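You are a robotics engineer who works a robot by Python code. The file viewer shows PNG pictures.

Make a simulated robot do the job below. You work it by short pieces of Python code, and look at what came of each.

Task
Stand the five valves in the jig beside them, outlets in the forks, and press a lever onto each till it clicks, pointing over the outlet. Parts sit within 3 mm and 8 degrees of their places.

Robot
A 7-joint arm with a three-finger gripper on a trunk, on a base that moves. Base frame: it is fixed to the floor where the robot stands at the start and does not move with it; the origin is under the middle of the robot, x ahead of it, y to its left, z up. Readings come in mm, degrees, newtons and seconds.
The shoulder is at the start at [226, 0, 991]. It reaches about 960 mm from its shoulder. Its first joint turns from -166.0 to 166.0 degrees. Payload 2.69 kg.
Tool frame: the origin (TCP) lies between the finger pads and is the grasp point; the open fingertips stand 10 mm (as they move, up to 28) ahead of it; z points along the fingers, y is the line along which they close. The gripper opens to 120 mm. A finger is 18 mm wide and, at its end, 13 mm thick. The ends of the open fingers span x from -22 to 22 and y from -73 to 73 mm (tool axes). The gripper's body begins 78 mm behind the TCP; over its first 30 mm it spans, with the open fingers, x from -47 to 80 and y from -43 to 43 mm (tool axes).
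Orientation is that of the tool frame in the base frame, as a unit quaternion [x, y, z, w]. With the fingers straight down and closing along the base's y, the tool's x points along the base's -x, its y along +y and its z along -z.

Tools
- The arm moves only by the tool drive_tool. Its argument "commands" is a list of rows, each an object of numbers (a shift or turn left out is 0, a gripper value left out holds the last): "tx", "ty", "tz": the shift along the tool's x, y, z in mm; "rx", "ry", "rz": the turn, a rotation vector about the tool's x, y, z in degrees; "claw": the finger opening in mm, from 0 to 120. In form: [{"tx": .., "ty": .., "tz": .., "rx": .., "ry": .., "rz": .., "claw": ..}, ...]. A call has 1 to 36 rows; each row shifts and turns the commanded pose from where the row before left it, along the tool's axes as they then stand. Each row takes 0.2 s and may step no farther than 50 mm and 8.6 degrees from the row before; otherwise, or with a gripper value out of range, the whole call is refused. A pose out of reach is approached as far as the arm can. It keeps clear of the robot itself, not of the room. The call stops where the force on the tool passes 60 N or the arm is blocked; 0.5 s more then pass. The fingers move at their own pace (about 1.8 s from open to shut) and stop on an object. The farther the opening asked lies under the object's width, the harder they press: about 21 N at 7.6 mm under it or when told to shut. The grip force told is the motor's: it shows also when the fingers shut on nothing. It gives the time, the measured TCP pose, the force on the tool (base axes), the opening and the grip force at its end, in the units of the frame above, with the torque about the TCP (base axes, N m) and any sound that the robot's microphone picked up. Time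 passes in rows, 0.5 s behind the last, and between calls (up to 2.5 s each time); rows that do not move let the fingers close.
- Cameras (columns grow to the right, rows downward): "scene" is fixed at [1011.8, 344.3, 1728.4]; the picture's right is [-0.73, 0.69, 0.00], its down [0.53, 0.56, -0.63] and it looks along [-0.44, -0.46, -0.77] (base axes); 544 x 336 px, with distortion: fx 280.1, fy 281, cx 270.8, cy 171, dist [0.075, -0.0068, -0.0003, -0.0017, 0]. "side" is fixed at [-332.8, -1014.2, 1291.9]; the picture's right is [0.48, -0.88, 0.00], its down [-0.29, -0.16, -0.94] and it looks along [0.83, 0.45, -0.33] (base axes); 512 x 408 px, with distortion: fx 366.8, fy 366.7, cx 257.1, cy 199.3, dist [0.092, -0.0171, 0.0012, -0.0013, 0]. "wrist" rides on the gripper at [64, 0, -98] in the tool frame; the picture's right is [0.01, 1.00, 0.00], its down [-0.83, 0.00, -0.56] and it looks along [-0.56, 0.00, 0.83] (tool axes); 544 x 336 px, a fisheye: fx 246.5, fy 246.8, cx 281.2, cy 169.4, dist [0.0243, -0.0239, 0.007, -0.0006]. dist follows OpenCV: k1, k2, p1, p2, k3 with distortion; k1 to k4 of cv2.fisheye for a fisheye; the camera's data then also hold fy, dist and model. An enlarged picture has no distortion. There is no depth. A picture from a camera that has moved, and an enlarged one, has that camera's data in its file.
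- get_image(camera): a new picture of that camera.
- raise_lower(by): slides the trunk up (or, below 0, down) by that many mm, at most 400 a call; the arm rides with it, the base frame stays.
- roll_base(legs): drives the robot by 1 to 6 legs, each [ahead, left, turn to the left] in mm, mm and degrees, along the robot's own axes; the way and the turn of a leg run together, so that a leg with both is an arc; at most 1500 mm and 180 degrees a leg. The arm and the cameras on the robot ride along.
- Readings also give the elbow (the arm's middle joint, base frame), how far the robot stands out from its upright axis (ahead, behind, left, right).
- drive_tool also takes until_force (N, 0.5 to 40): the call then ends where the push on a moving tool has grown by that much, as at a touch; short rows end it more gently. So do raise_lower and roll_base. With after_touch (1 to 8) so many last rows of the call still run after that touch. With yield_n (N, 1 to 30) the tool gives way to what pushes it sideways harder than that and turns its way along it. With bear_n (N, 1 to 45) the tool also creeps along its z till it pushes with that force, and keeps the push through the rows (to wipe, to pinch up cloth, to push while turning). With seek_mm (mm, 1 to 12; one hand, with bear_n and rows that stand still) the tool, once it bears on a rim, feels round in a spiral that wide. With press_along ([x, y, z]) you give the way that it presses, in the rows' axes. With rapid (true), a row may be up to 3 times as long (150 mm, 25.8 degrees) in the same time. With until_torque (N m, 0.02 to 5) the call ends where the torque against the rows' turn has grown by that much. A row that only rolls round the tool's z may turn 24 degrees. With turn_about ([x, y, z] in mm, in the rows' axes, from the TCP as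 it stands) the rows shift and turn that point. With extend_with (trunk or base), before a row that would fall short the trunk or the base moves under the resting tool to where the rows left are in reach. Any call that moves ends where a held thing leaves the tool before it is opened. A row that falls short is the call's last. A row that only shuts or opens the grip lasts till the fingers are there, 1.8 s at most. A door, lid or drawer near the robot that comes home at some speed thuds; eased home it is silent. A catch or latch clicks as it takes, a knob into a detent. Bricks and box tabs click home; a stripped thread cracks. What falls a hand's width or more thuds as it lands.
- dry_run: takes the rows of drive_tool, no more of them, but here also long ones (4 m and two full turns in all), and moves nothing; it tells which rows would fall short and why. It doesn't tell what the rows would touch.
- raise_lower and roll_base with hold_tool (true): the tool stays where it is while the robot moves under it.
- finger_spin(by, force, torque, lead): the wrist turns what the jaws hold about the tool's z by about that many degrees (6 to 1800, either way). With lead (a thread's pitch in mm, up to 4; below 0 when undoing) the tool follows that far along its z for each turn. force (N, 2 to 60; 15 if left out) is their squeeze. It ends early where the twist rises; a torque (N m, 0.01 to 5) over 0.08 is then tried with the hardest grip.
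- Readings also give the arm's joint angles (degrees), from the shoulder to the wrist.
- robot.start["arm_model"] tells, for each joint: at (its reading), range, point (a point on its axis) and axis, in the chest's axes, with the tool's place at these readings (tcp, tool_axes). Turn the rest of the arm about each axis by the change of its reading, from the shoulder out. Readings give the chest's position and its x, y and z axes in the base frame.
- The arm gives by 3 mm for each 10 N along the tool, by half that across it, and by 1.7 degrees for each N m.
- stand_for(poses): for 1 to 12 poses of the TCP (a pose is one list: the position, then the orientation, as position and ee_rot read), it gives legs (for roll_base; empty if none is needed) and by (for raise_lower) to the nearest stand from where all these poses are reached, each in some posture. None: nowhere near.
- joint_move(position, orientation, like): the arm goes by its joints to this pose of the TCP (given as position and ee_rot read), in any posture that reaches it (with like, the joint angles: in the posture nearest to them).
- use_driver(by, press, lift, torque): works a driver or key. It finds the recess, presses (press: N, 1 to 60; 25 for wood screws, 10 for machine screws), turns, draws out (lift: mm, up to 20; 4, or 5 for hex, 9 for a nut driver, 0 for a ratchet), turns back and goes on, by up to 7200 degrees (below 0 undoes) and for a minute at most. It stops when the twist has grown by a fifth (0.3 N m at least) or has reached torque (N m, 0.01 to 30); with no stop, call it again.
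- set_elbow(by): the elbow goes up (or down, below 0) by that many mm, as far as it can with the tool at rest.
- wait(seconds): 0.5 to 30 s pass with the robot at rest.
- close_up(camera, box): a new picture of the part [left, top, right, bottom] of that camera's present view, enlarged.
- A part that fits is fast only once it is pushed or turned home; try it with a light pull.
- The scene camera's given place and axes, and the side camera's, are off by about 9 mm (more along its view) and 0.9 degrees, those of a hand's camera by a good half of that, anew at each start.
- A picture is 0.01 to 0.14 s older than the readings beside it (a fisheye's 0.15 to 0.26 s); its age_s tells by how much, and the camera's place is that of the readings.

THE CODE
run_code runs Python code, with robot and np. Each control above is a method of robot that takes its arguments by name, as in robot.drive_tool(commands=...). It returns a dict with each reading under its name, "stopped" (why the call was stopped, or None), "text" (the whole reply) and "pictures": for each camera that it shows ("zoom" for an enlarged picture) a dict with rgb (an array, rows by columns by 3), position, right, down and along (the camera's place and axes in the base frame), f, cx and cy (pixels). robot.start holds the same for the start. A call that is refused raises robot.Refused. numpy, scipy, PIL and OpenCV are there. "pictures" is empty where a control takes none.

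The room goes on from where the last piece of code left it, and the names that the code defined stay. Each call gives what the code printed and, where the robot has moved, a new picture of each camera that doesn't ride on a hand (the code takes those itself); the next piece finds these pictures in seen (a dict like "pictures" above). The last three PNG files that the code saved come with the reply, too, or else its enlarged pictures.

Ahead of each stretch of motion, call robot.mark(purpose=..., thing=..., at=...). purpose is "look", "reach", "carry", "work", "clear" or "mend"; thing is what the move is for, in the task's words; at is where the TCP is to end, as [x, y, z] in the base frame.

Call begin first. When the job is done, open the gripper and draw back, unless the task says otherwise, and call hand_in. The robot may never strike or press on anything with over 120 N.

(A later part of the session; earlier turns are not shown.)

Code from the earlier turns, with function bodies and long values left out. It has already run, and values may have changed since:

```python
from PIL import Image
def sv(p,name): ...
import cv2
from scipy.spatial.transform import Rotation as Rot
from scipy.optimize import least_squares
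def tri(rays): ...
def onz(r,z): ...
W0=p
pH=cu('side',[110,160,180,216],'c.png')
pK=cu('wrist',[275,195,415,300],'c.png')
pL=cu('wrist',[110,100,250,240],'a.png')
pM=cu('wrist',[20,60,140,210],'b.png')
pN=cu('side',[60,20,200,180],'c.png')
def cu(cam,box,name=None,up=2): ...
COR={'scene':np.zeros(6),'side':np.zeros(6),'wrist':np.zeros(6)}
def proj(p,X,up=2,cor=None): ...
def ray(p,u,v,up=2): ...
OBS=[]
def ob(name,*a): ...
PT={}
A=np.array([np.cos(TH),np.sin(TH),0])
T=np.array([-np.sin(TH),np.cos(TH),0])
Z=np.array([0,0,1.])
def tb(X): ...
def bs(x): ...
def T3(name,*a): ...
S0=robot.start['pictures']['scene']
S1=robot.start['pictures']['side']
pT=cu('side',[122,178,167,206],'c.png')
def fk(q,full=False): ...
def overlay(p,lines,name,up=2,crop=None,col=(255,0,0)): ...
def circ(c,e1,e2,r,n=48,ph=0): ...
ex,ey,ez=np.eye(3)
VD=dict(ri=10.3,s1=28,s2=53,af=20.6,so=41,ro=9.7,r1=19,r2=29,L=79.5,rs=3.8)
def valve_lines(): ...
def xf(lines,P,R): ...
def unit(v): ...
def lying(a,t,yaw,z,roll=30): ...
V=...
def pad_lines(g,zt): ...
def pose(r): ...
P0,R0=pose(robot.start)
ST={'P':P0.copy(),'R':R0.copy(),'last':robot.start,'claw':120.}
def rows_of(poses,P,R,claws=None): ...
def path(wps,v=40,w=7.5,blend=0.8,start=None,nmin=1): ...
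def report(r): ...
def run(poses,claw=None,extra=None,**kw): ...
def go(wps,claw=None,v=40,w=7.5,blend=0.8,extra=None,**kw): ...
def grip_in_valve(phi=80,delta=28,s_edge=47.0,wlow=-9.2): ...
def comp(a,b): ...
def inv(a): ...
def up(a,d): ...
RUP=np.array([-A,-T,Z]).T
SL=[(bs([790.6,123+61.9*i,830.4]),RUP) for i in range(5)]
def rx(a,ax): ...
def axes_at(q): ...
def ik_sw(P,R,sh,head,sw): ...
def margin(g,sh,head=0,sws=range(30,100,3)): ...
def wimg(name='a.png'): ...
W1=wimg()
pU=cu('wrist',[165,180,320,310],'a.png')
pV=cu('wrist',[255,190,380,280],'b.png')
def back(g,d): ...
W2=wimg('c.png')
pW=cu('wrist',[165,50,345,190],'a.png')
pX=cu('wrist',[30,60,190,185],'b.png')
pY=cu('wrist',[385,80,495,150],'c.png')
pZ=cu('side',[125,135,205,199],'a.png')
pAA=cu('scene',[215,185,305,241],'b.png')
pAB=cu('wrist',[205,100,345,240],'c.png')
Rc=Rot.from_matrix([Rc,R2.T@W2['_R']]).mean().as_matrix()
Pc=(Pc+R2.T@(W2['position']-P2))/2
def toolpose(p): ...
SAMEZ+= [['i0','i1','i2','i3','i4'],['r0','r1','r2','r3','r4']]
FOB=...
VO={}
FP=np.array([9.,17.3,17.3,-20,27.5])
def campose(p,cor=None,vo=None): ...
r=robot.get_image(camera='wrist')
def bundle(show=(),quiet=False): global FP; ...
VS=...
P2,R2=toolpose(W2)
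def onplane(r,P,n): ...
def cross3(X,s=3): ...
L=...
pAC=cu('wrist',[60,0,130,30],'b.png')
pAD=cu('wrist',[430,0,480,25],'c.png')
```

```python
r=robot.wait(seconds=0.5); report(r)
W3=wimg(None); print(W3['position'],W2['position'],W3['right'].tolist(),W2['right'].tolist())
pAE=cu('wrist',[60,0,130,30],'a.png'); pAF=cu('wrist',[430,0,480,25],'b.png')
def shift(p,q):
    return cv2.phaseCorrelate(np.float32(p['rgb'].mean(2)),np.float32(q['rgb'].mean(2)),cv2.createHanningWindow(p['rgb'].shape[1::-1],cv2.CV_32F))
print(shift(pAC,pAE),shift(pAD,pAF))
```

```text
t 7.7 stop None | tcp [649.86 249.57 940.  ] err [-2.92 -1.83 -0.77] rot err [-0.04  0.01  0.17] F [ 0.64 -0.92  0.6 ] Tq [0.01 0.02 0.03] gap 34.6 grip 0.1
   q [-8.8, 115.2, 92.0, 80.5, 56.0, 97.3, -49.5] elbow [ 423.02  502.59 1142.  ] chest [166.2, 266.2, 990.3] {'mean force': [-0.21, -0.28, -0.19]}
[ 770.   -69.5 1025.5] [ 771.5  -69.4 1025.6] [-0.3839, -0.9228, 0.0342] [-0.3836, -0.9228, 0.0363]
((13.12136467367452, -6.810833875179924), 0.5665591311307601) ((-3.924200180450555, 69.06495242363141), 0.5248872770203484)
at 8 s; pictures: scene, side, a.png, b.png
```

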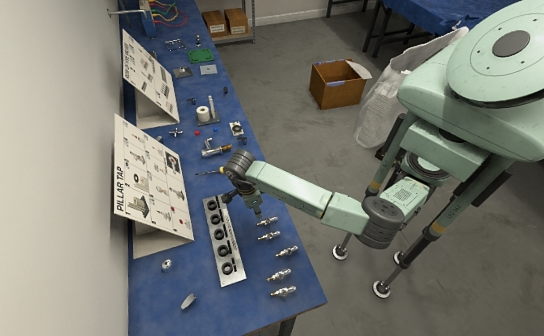

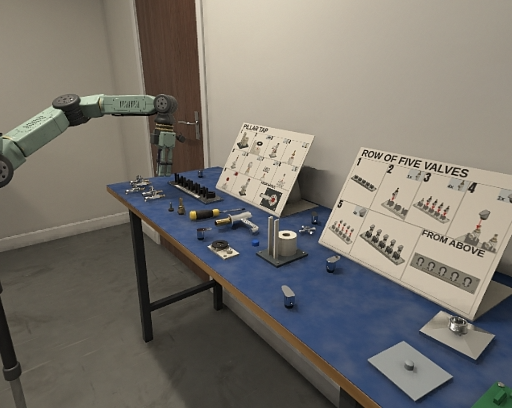

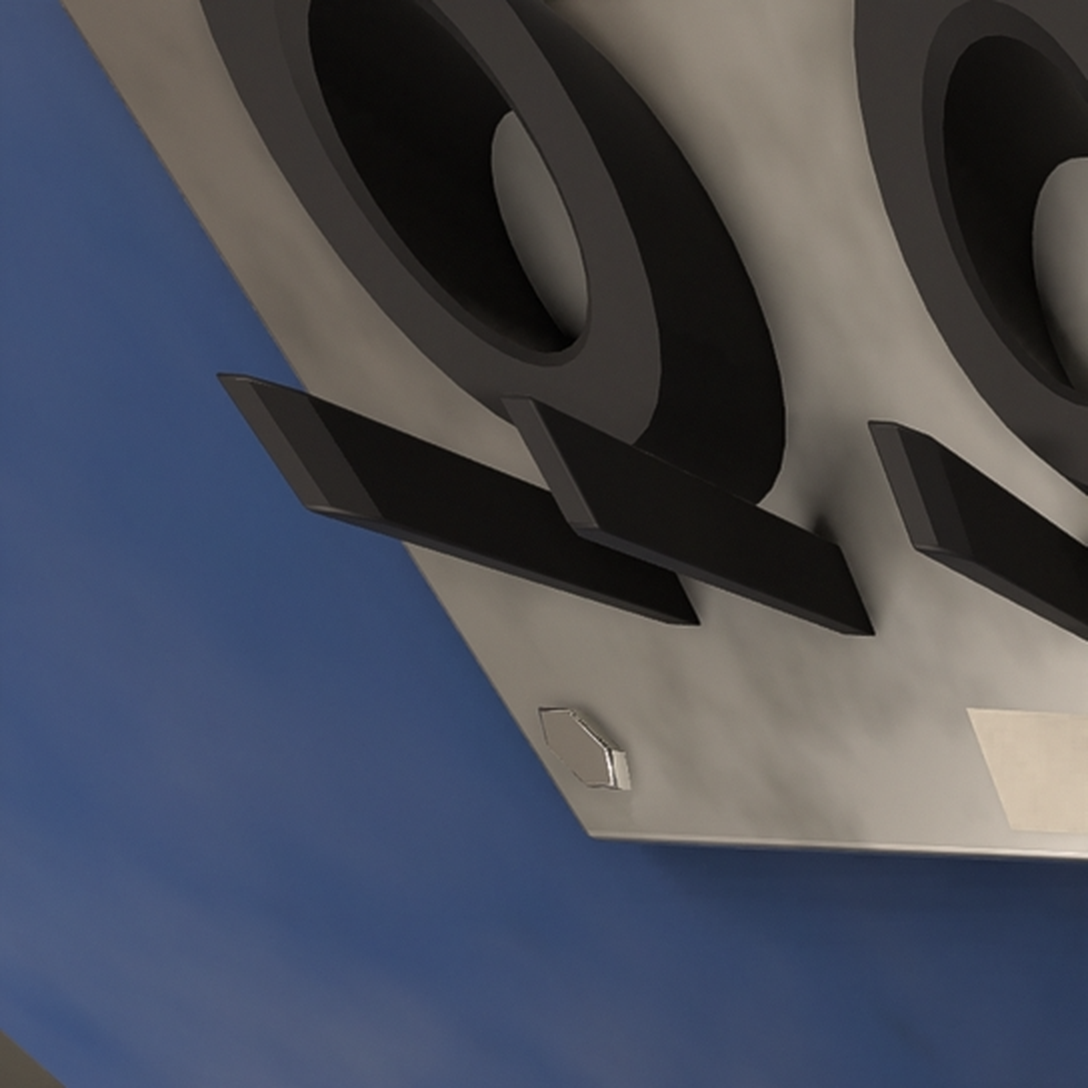

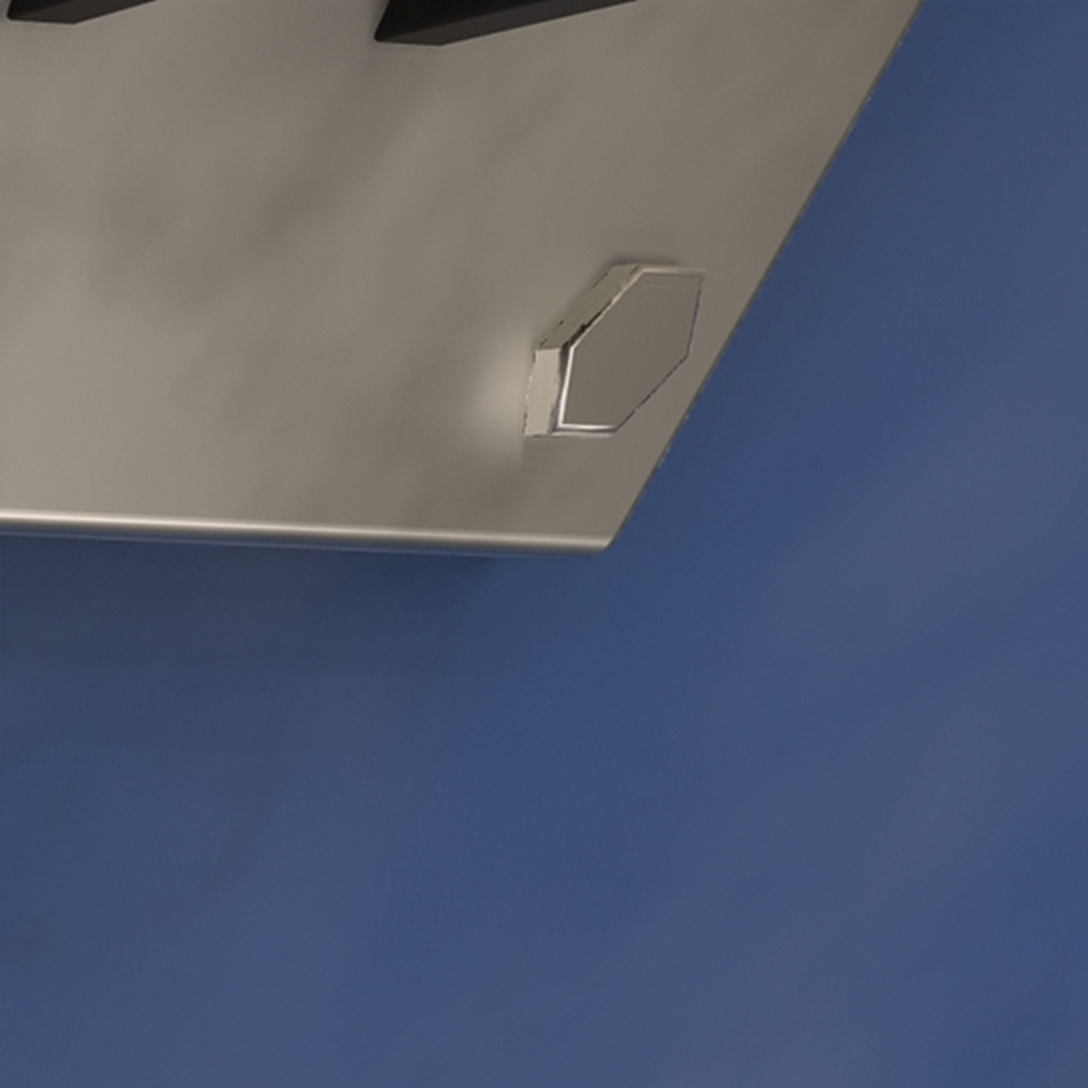

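```python
Pc=np.array([64,-0.3,-98.]); VIEW=[3]
def fixpose(p,r=None):
    P,R=pose(r or ST['last']); p.pop('_R',None); campose(p)
    Rm=Rot.from_matrix([R,p['_R']@Rc.T]).mean().as_matrix(); p['pos0']=p['position']; p['position']=P+Rm@Pc; p['_R']=Rm@Rc; p['view']=VIEW[0]
    return p
for p in (W3,pAE,pAF): fixpose(p)
for p in (W0,pK,pL,pM): fixpose(p,robot.start); p['view']=0
def cu(cam,box,name=None,up=2):
    r=robot.close_up(camera=cam,box=[int(b) for b in box]); p=r['pictures']['zoom']; p['cam']=cam
    if cam=='wrist': fixpose(p)
    if name:
        im=Image.fromarray(p['rgb']); im=im.resize((im.width*up,im.height*up),Image.LANCZOS); im.save(name)
    return p
def wimg(name='a.png'):
    p=robot.get_image(camera='wrist')['pictures']['wrist']; p['cam']='wrist'; fixpose(p)
    if name: Image.fromarray(p['rgb']).resize((1088,672),Image.LANCZOS).save(name)
    return p
qW=cu('wrist',[165,50,345,190],'a.png')
qX=cu('wrist',[30,60,190,185],'b.png')
qY=cu('wrist',[385,80,495,150],'c.png')
```

```text
at 8 s; pictures: a.png, b.png, c.png
```

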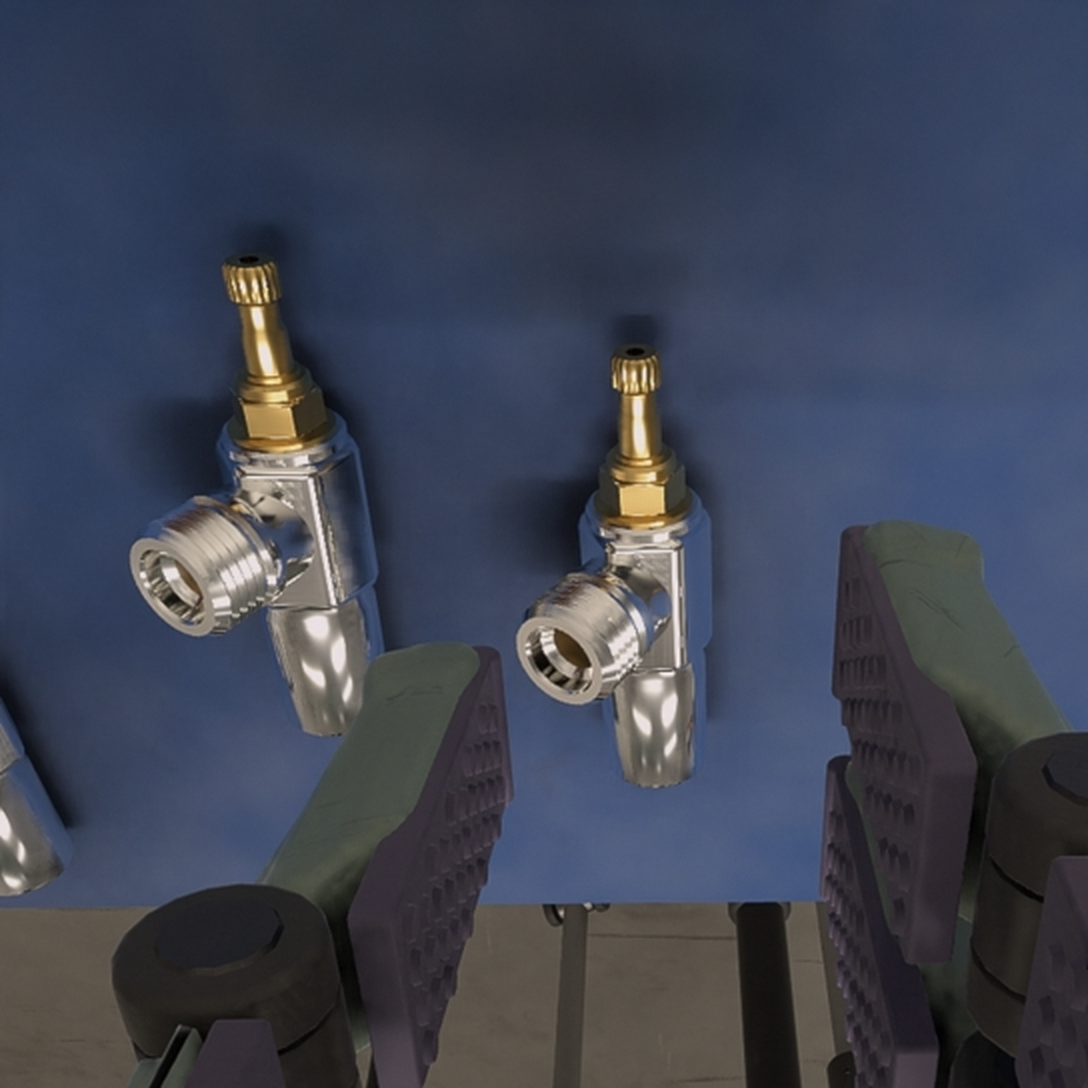

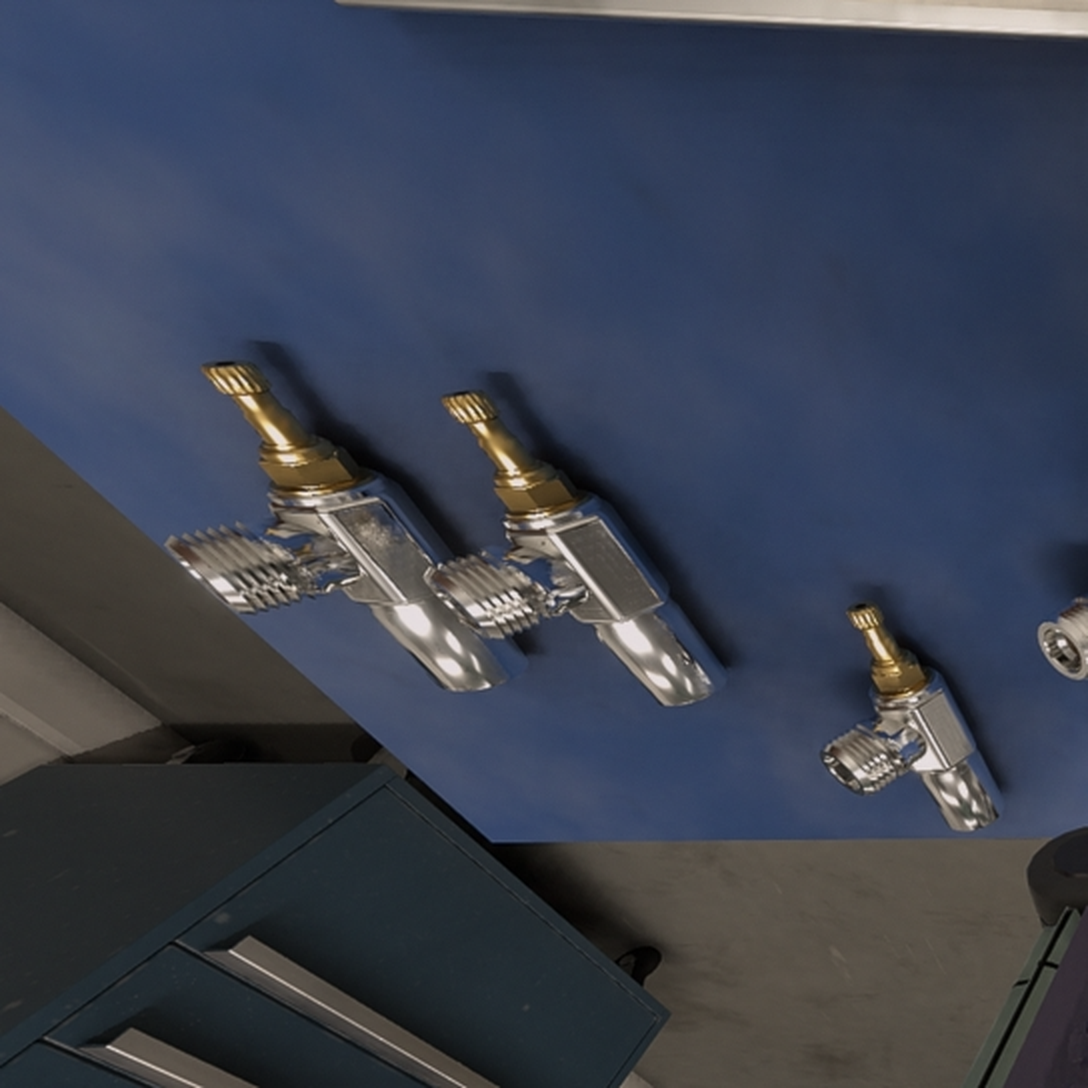

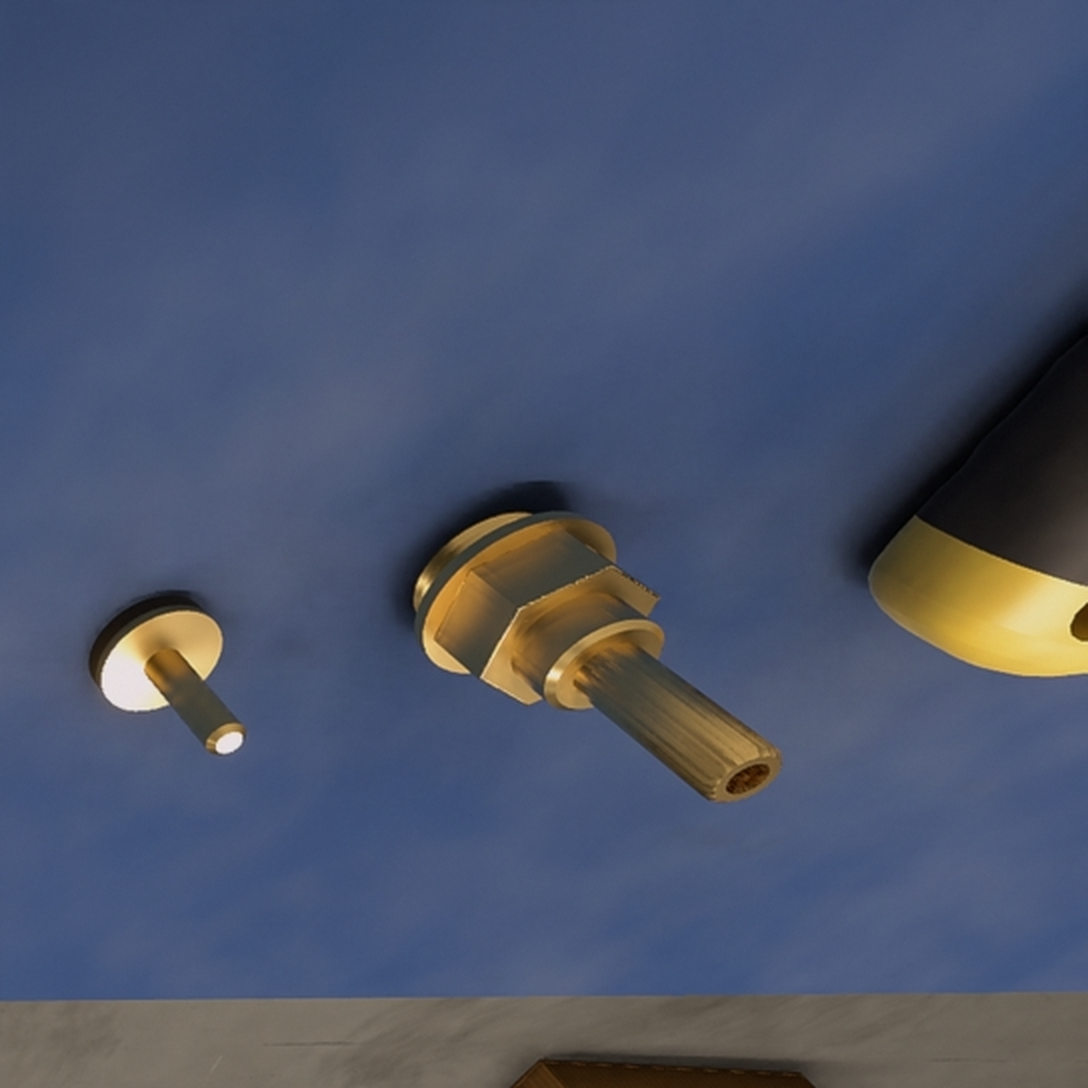

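```python
OBS[:]=[o for o in OBS if o[1].get('view')!=2]
ob('s0',(qW,636,352));ob('s1',(qW,248,260));ob('s2',(qX,860,606));ob('s3',(qX,460,393));ob('s4',(qX,224,364))
ob('o0',(qW,559,660));ob('o1',(qW,172,586));ob('jump',(qY,229,742));ob('spin',(qY,748,779))
ob('c3',(pAE,589,836));ob('b3',(pAE,574,748));ob('c0',(pAF,610,544));ob('b0',(pAF,632,350))
VS={1:[3,4,1,.2,.2,.2],0:[1.5,1.5,.6,.1,.1,.15]}
bundle('cisorb')
```

```text
chi2 106.73045702169361
scene [ 4.48 -0.02 -2.16  0.31  0.55 -0.35] [2.65 1.89 3.23 0.09 0.14 0.15]
side [ 1.38 -0.61  0.34 -0.18  0.08  0.04] [3.09 1.85 4.01 0.07 0.13 0.09]
wrist [ 4.4  -2.49 -0.53 -0.05  0.3   0.35] [0.26 0.59 1.37 0.09 0.1  0.12]
FP [  8.78  19.28  17.44 -19.79  27.35] [0.14 0.22 0.24 1.04 0.94]
{0: array([-0.65,  0.35, -0.14,  0.04,  0.09,  0.09]), 1: array([-0.49, -4.62, -0.69, -0.  , -0.03, -0.01]), 2: array([-0.71,  0.01,  0.08,  0.11, -0.16, -1.55]), 3: array([ 0.19,  0.03,  0.26,  0.02,  0.02, -0.03])}
rms 0.6068268733960863 []
[ 0.52 -1.34 -0.51  0.87 -0.14 -0.97 -0.52  1.37  0.23 -0.74  0.28  0.68  0.38  0.84 -0.03 -0.91  0.12  1.31 -0.07 -0.78  0.15  0.97  0.03 -1.06]
{'b0': array([746.42,  91.09, 832.44]), 'b1': array([806.15,  91.38, 832.54]), 'b2': array([806.04, 411.96, 832.5 ]), 'b3': array([745.89, 412.25, 832.51]), 'blue': array([ 688.03, -294.12,  830.69]), 'c0': array([737.06,  82.03, 829.19]), 'c1': array([816.21,  81.93, 829.38]), 'c2': array([815.22, 421.5 , 829.29]), 'c3': array([736.42, 421.23, 829.3 ]), 'cross': array([ 864.25, -324.62,  841.5 ]), 'cyl': array([ 721.5 , -389.22,  877.7 ]), 'i0': array([572.94, 249.42, 828.65]), 'i1': array([585.18, 307.92, 828.68]), 'i2': array([545.31, 378.19, 828.72]), 'i3': array([597.38, 443.53, 828.69]), 'i4': array([602.16, 497.83, 828.7 ]), 'o0': array([611.73, 264.97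, 853.72]), 'o1': array([625.07, 321.64, 854.3 ]), 'r0': array([786.5 , 127.62, 848.47]), 'r1': array([786.6 , 190.13, 848.43]), 'r2': array([785.93, 252.21, 848.38]), 'r3': array([785.8 , 313.89, 848.43]), 'r4': array([785.87, 375.43, 848.37]), 's0': array([651.42, 252.23, 830.22]), 's1': array([663.86, 307.24, 830.23]), 's2': array([623.76, 382.73, 830.18]), 's3': array([675.62, 446.75, 830.18]), 's4': array([680.43, 491.03, 830.16]), 'sdtip': array([823.51, -50.65, 825.72]), 'spin': array([626.04,  53.56, 879.91])}
at 8 s; pictures: none, as the robot has not moved
```

```python
def setV():
    global V,SL,RUP,AJ,TJ
    V=[]
    for i in range(5):
        a=tb(PT['i%d'%i]); b=tb(PT['s%d'%i]); d=b-a; yaw=np.degrees(np.arctan2(d[1],d[0])); o=b[:2]-unit(d[:2])*VD['L']
        V.append(lying(o[0],o[1],yaw,0.35*a[2]+0.65*b[2])); print(i,np.linalg.norm(d),yaw)
    c=np.mean([PT['b%d'%i] for i in range(4)],0); TJ=unit((PT['b3']+PT['b2']-PT['b0']-PT['b1'])*[1,1,0]); AJ=np.cross(TJ,Z)
    rr=np.array([PT['r%d'%i] for i in range(5)]); print((rr-c)@np.array([AJ,TJ]).T)
    RUP=np.array([-AJ,-TJ,Z]).T; zc=np.mean([PT['c%d'%i][2] for i in range(4)])
    SL=[(np.r_[(c+AJ*10+TJ*62*(i-2))[:2],zc],RUP) for i in range(5)]
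setV()
def slot_lines():
    L=[circ([0,0,19],ex,ey,18.5),circ([0,0,19],ex,ey,12.5),circ([0,0,0],ex,ey,10.5)]
    for s in (1,-1):
        L+=[np.array([[x,s*y,z] for y,z in [(10,0),(10,42),(12,45),(14,45),(14,0),(10,0)]]) for x in (19.5,27)]
    return L
LL=sum([xf(valve_lines(),*v) for v in V],[])+sum([xf(slot_lines(),*s) for s in SL],[])
q=cu('wrist',[230,65,300,160]); overlay(q,LL,'a.png')
q2=cu('wrist',[170,0,370,20]); overlay(q2,LL,'b.png')
overlay(pT,LL,'c.png',3)
```

```text
0 78.54614353506068 2.0492799100185457
1 78.70015605111234 -0.4911637064208903
2 78.5937432715996 3.312679600608722
3 78.31942957265753 2.3602758917049997
4 78.58052469468608 -4.959903256757906
[[  10.25 -124.06]
 [  10.41  -61.55]
 [   9.81    0.53]
 [   9.74   62.21]
 [   9.87  123.75]]
at 8 s; pictures: a.png, b.png, c.png
```

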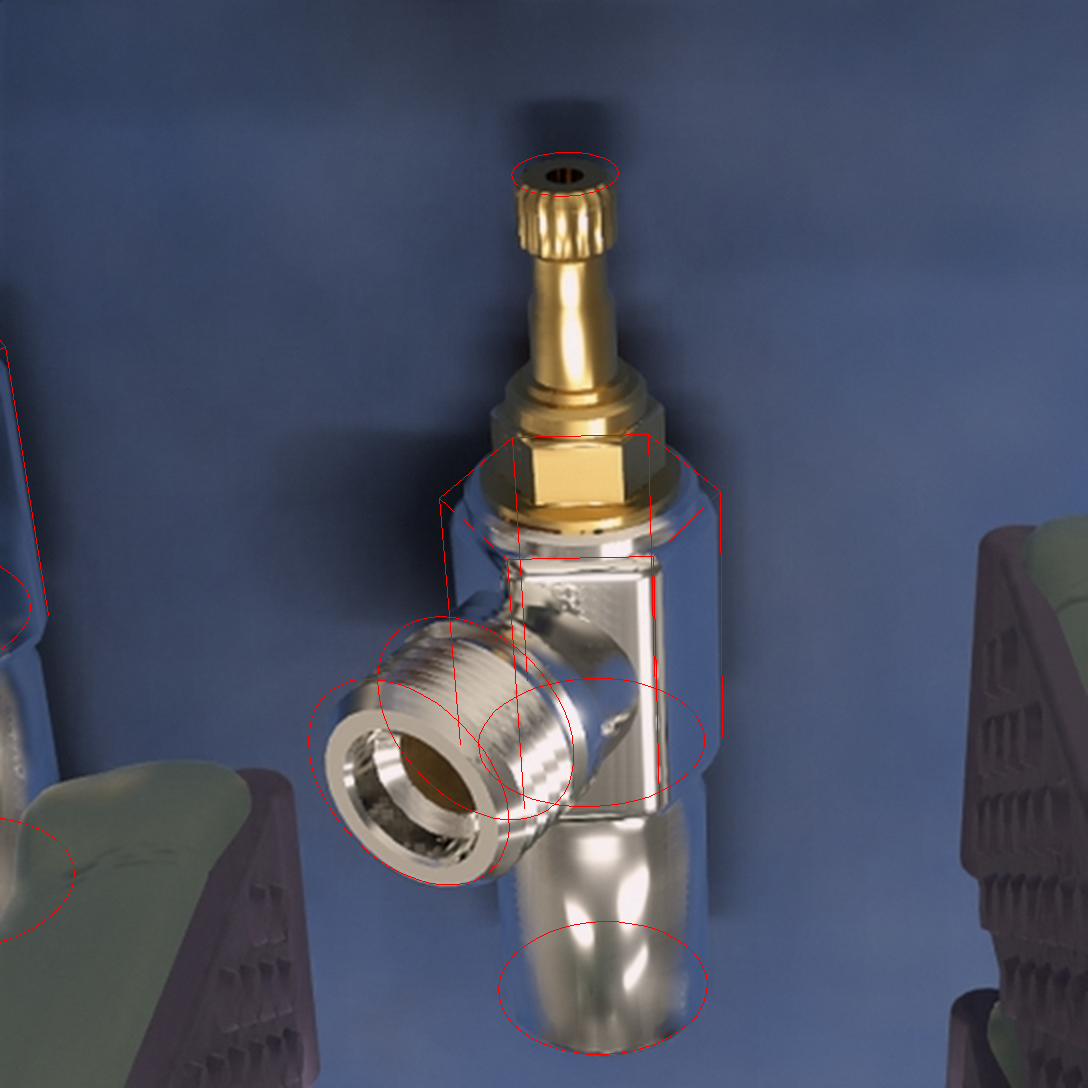

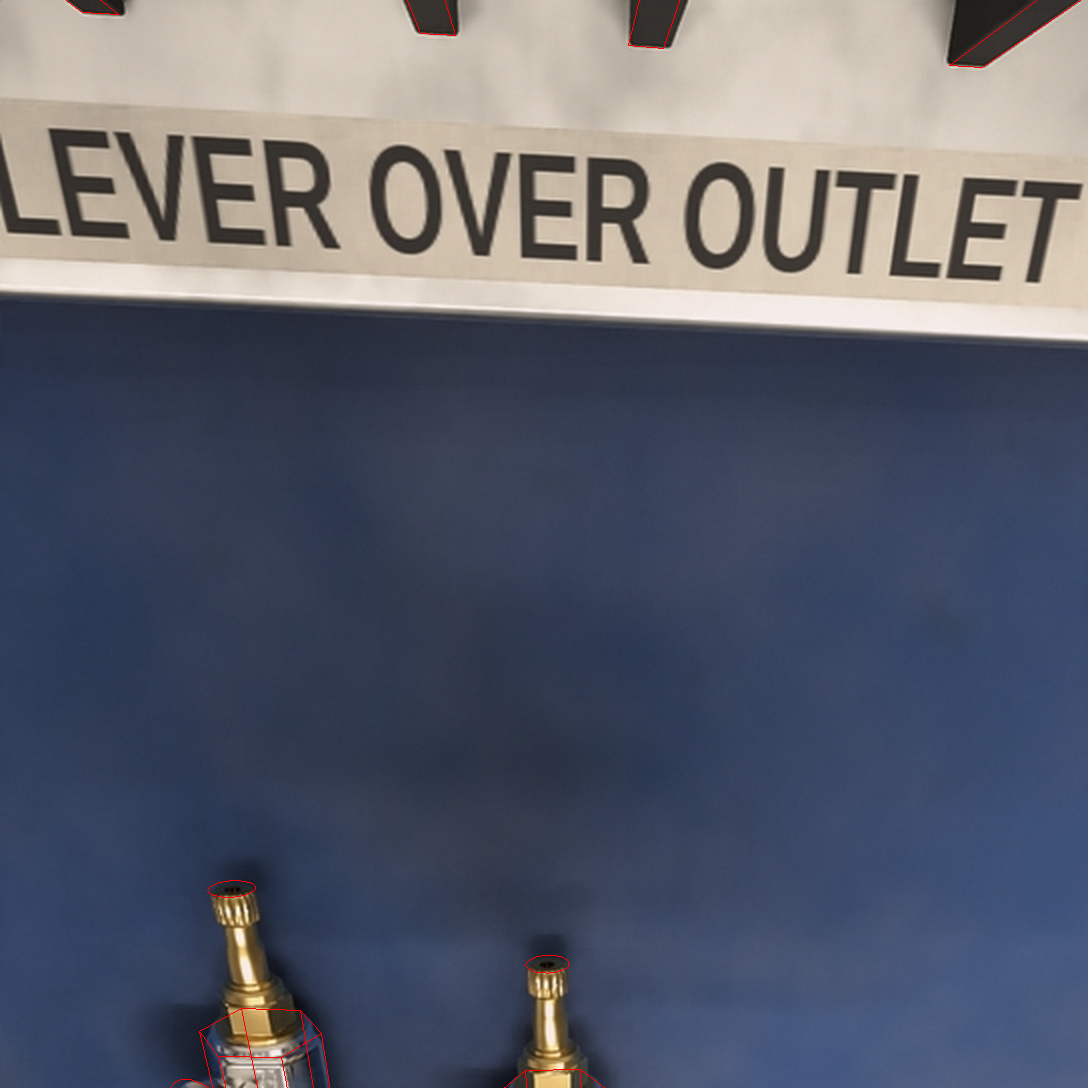

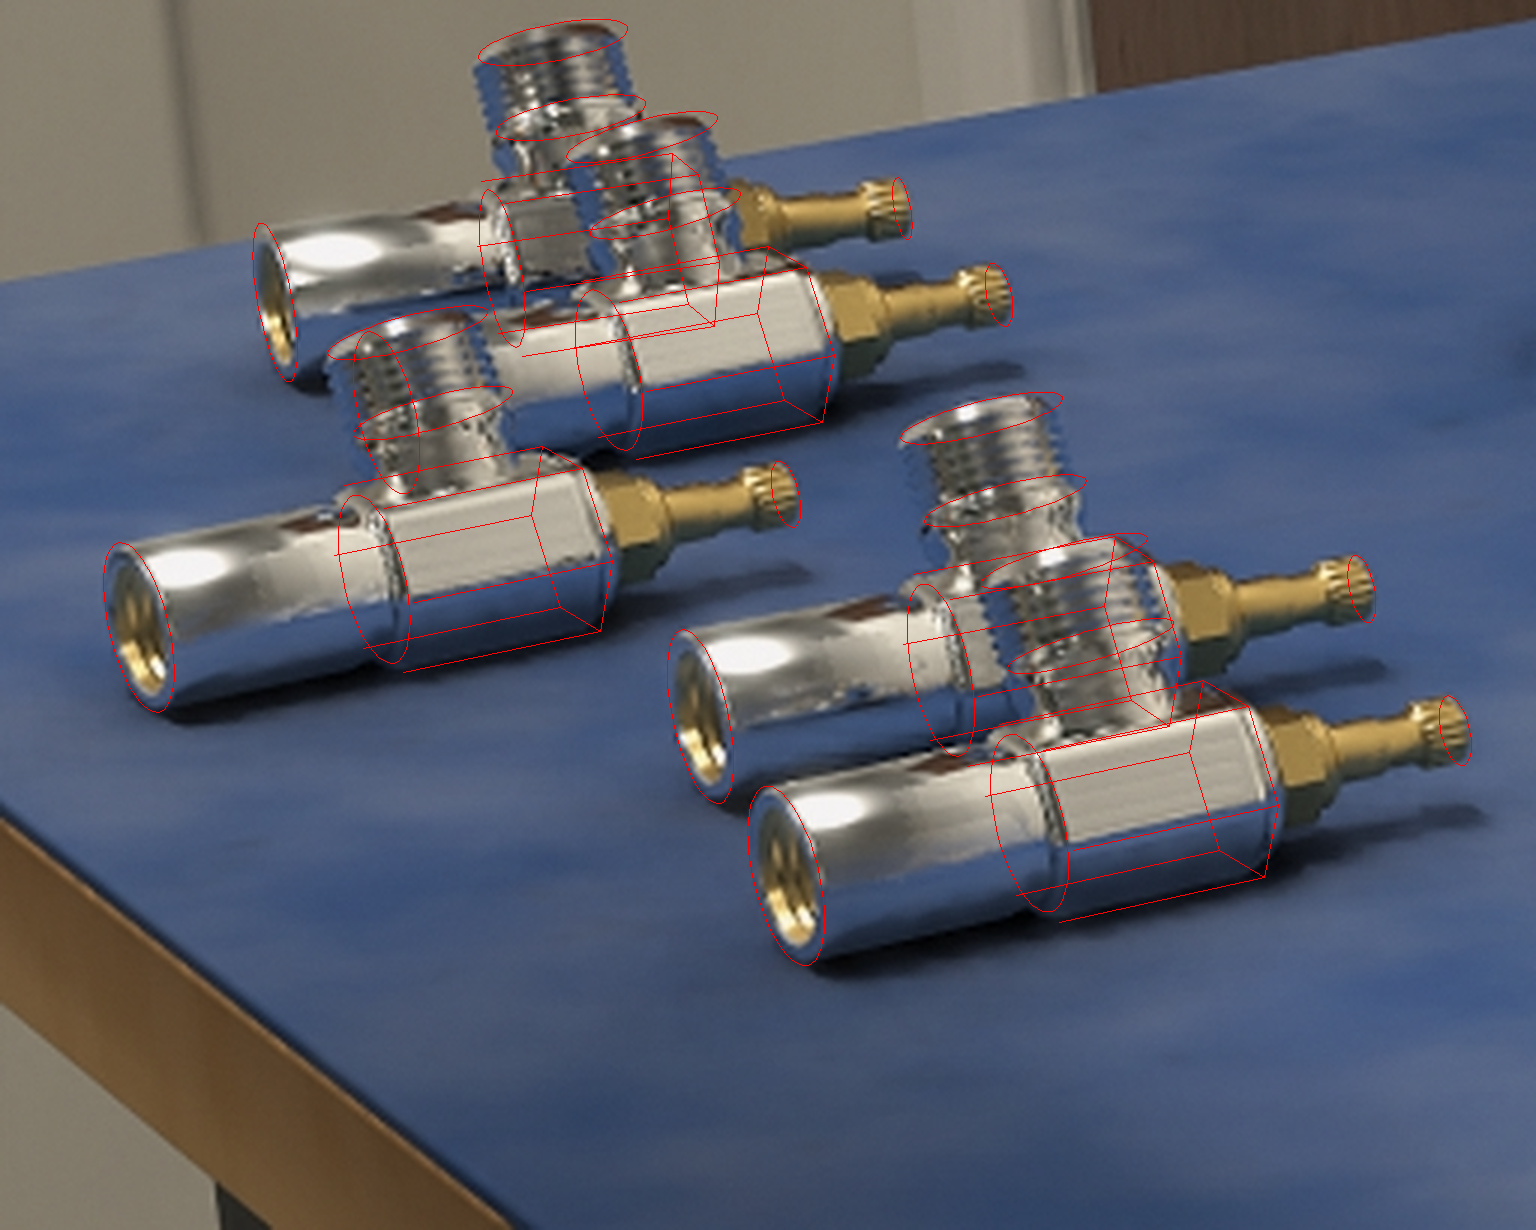

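```python
ST['P'],ST['R']=pose(ST['last'])
ZT=27.8
G=grip_in_valve(phi=80,delta=29,s_edge=47.7,wlow=-9.0)
g0=comp(V[0],G)
STILL=[{},{}]
pre=back(g0,20); pre=(pre[0]+V[0][1][:,2]*2,pre[1])
r=go([pre],v=30,extra=[{'tx':0},{'tx':0}]); VIEW[0]=4
P,R=pose(r)
LL=sum([xf(valve_lines(),*v) for v in V],[])+sum([xf(slot_lines(),*s) for s in SL],[])
PL=[(L,(0,255,0)) for L in xf(pad_lines(r['finger_gap'],ZT),P,R)]
q4=cu('wrist',[205,80,335,210]); overlay(q4,LL+PL,'a.png')
q=cu('side',[120,160,185,212]); overlay(q,LL+PL,'b.png')
q=cu('scene',[235,195,300,235]); overlay(q,LL+PL,'c.png')
```

```text
t 9.2 stop None | tcp [641.67 253.53 870.3 ] err [ 2.64  1.01 -1.26] rot err [-0.01  0.33  0.12] F [ 0.55 -0.96  0.4 ] Tq [-0.02  0.02  0.01] gap 34.6 grip 0.0
   q [-10.2, 111.2, 95.8, 87.0, 59.8, 91.2, -52.2] elbow [ 428.02  512.58 1118.6 ] chest [166.1, 266.3, 990.3] {'mean force': [-0.27, -0.26, -0.02], "joints allow a turn about the tool's z of": [230.0, -120.0]}
at 9 s; pictures: scene, side, a.png, b.png, c.png
```

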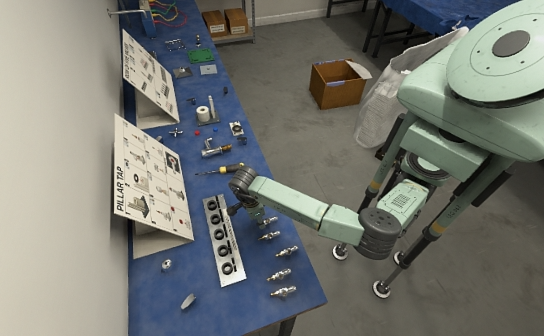

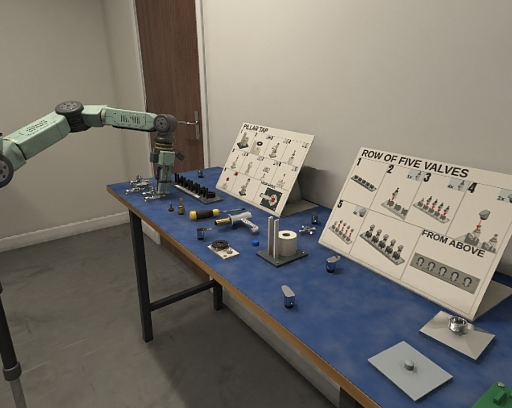

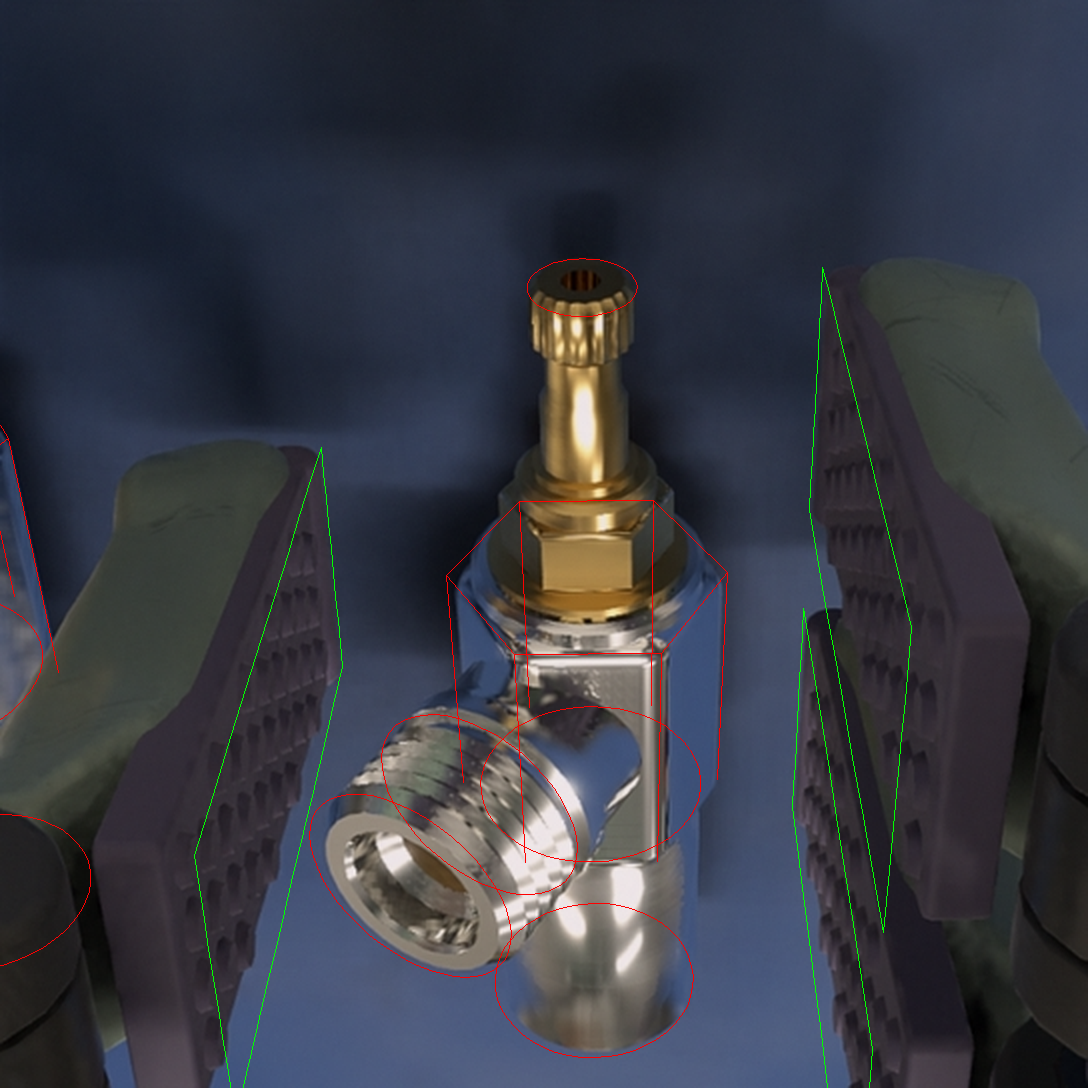

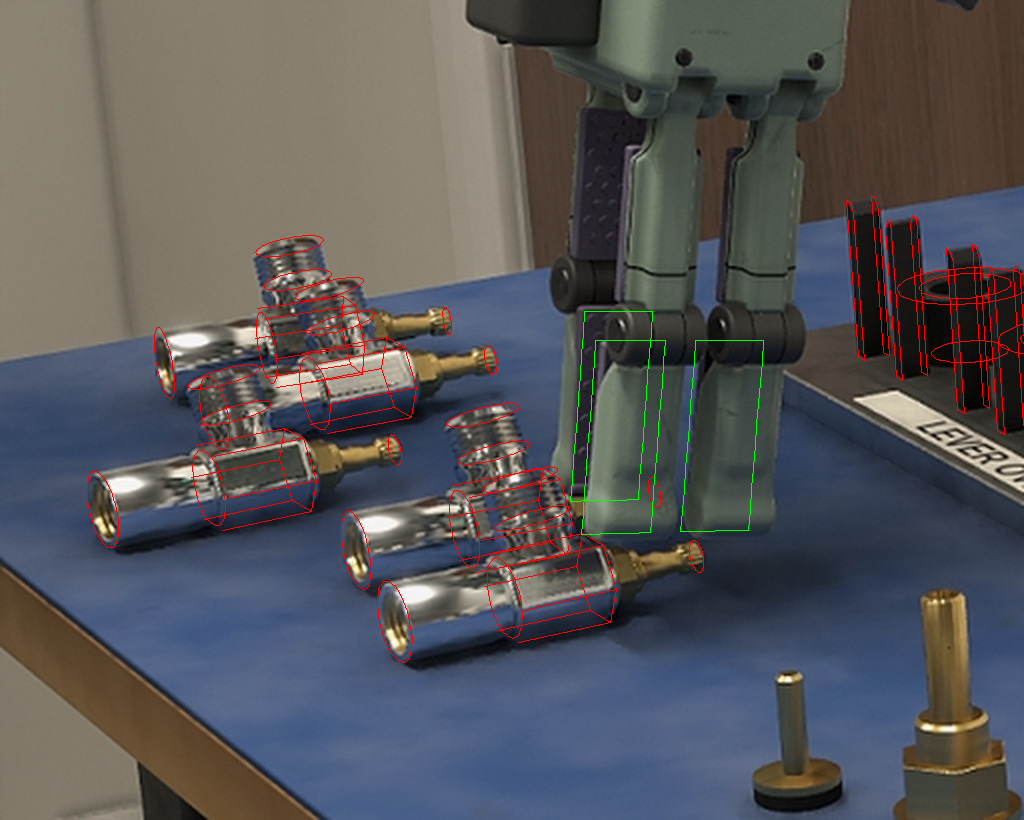

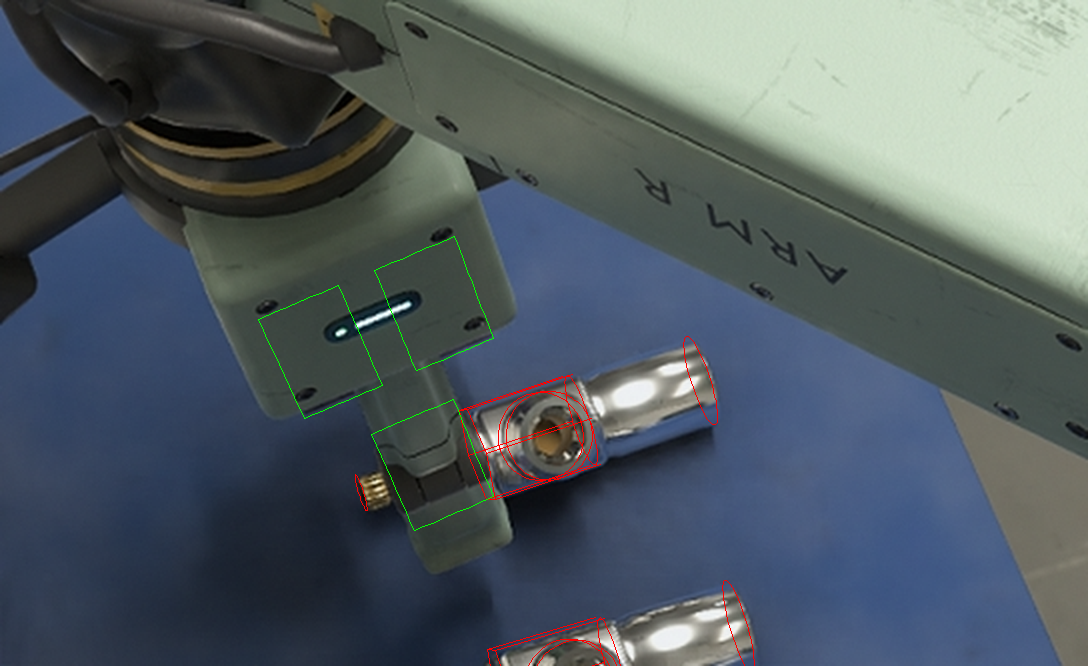

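```python
ob('s0',(q4,581,280));ob('o0',(q4,411,891))
bundle('');setV()
g0=comp(V[0],G)
def sync(): ST['P'],ST['R']=pose(ST['last'])
def rel(vp):
    P,R=pose(ST['last']); s=vp[1][:,2]; l=np.cross(Z,s)
    tip=P+R[:,2]*ZT; e=tip-9*R[:,0]; e=e+R[:,2]*(vp[0][2]-e[2])/R[2,2]
    print('thumb edge s',(e-vp[0])@s,'lateral',(e-vp[0])@l,'wlow',(tip+22*R[:,0]-vp[0])[2])
sync()
r=go([g0],v=6,blend=0.5,until_force=4); rel(V[0]); print(r['text'])
```

```text
chi2 108.29548070201535
scene [ 4.16  0.06 -2.38  0.31  0.56 -0.34] [2.62 1.87 3.05 0.09 0.14 0.14]
side [ 1.44 -0.43  0.01 -0.18  0.1   0.04] [3.08 1.83 3.89 0.07 0.13 0.09]
wrist [ 4.42 -2.49 -0.46 -0.05  0.29  0.37] [0.26 0.59 1.37 0.09 0.1  0.12]
FP [  8.78  19.27  17.43 -19.76  27.36] [0.14 0.22 0.24 1.04 0.94]
{0: array([-0.63,  0.24, -0.14,  0.03,  0.09,  0.09]), 1: array([-0.41, -4.62, -0.69, -0.01, -0.03, -0.  ]), 2: array([-0.71,  0.01,  0.08,  0.11, -0.16, -1.55]), 3: array([ 0.47, -0.11,  0.2 ,  0.02,  0.01, -0.02]), 4: array([-0.28,  0.17,  0.06, -0.  ,  0.01, -0.01])}
rms 0.6062878505628263 []
[ 0.51 -1.32 -0.5   0.89 -0.15 -1.01 -0.51  1.35  0.24 -0.73  0.3   0.69  0.37  0.85 -0.03 -0.9   0.11  1.28 -0.07 -0.8   0.15  0.97  0.04 -1.05]
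{}
0 78.6165844597092 2.083677455001069
1 78.71577929991938 -0.5180474652103785
2 78.60973128671175 3.282447945158796
3 78.33000563191783 2.335956135741942
4 78.59554717551829 -4.982730847026209
[[  10.25 -124.09]
 [  10.42  -61.57]
 [   9.81    0.53]
 [   9.75   62.23]
 [   9.87  123.79]]
t 10.7 stop None | tcp [631.44 252.59 852.8 ] err [-2.47  0.56  1.13] rot err [-0.1  -0.28  0.1 ] F [-0.31 -0.03 -0.6 ] Tq [-0.02 -0.03  0.02] gap 34.6 grip 0.1
   q [-11.5, 110.3, 96.5, 90.5, 61.1, 88.6, -53.8] elbow [ 427.46  521.99 1111.6 ] chest [166.2, 266.2, 990.3] {"joints allow a turn about the tool's z of": [230.0, -120.0]}
thumb edge s 45.17676657228084 lateral 0.5649408247743588 wlow -7.786765479768178
time_s: 10.7
position: [679.3, -32.6, 852.8]
ee_rot: [0.977, -0.194, -0.085, -0.007]
ft_force: [-0.3, 0.1, -0.6]
ft_torque: [-0.03, -0.02, 0.02]
finger_gap: 34.6
grip_force: 0.1
joint angles: [-11.5, 110.3, 96.5, 90.5, 61.1, 88.6, -53.8]
elbow: [605.7, 297.2, 1111.6]
joints allow a turn about the tool's z of: [230.0, -120.0]
trunk travel left (down, up): [-568.0, 45.0]
robot x, y, heading: [43.2, 265.4, -0.1]
stands out: [744.0, 306.0, 306.0, 355.0]
chest position: [166.2, 266.2, 990.3]
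chest axes: [[1.0, -0.0021, 0.0], [0.0021, 1.0, 0.0], [0.0, 0.0, 1.0]]
at 11 s; pictures: scene, side
```

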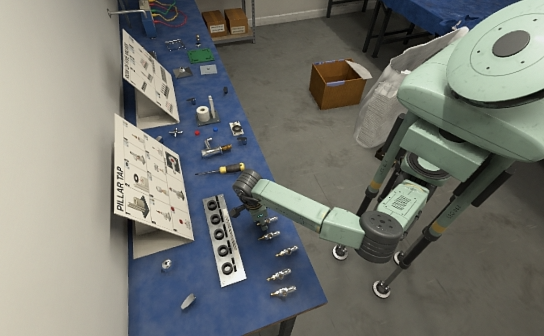

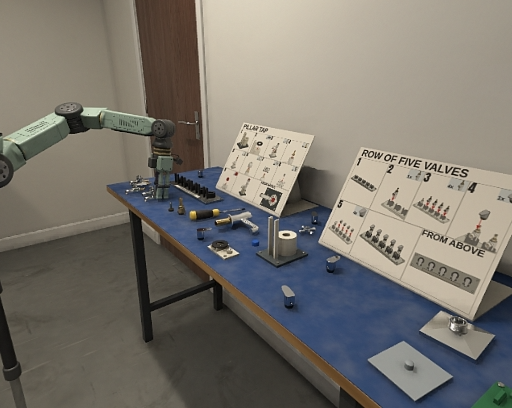

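```python
VIEW[0]=5
def show3(wbox=[205,80,335,210],sbox=None,cbox=None,LL=[],pads=True):
    P,R=pose(ST['last']); PL=[(L,(0,255,0)) for L in xf(pad_lines(ST['last']['finger_gap'],ZT),P,R)] if pads else []
    c=P+R[:,2]*ZT
    if sbox is None: u,v=proj(S1,c,1); sbox=[u-32,v-26,u+32,v+26]
    if cbox is None: u,v=proj(S0,c,1); cbox=[u-32,v-20,u+32,v+20]
    a=cu('wrist',wbox); overlay(a,LL+PL,'a.png')
    b=cu('side',sbox); overlay(b,LL,'b.png',4,(512,410,1536,1230))
    c=cu('scene',cbox); overlay(c,LL,'c.png',4,(544,333,1632,999))
    return a,b,c
JL=sum([xf(slot_lines(),*s) for s in SL],[])
q5,_,_=show3(LL=xf(valve_lines(),*V[0]))
```

```text
at 11 s; pictures: a.png, b.png, c.png
```

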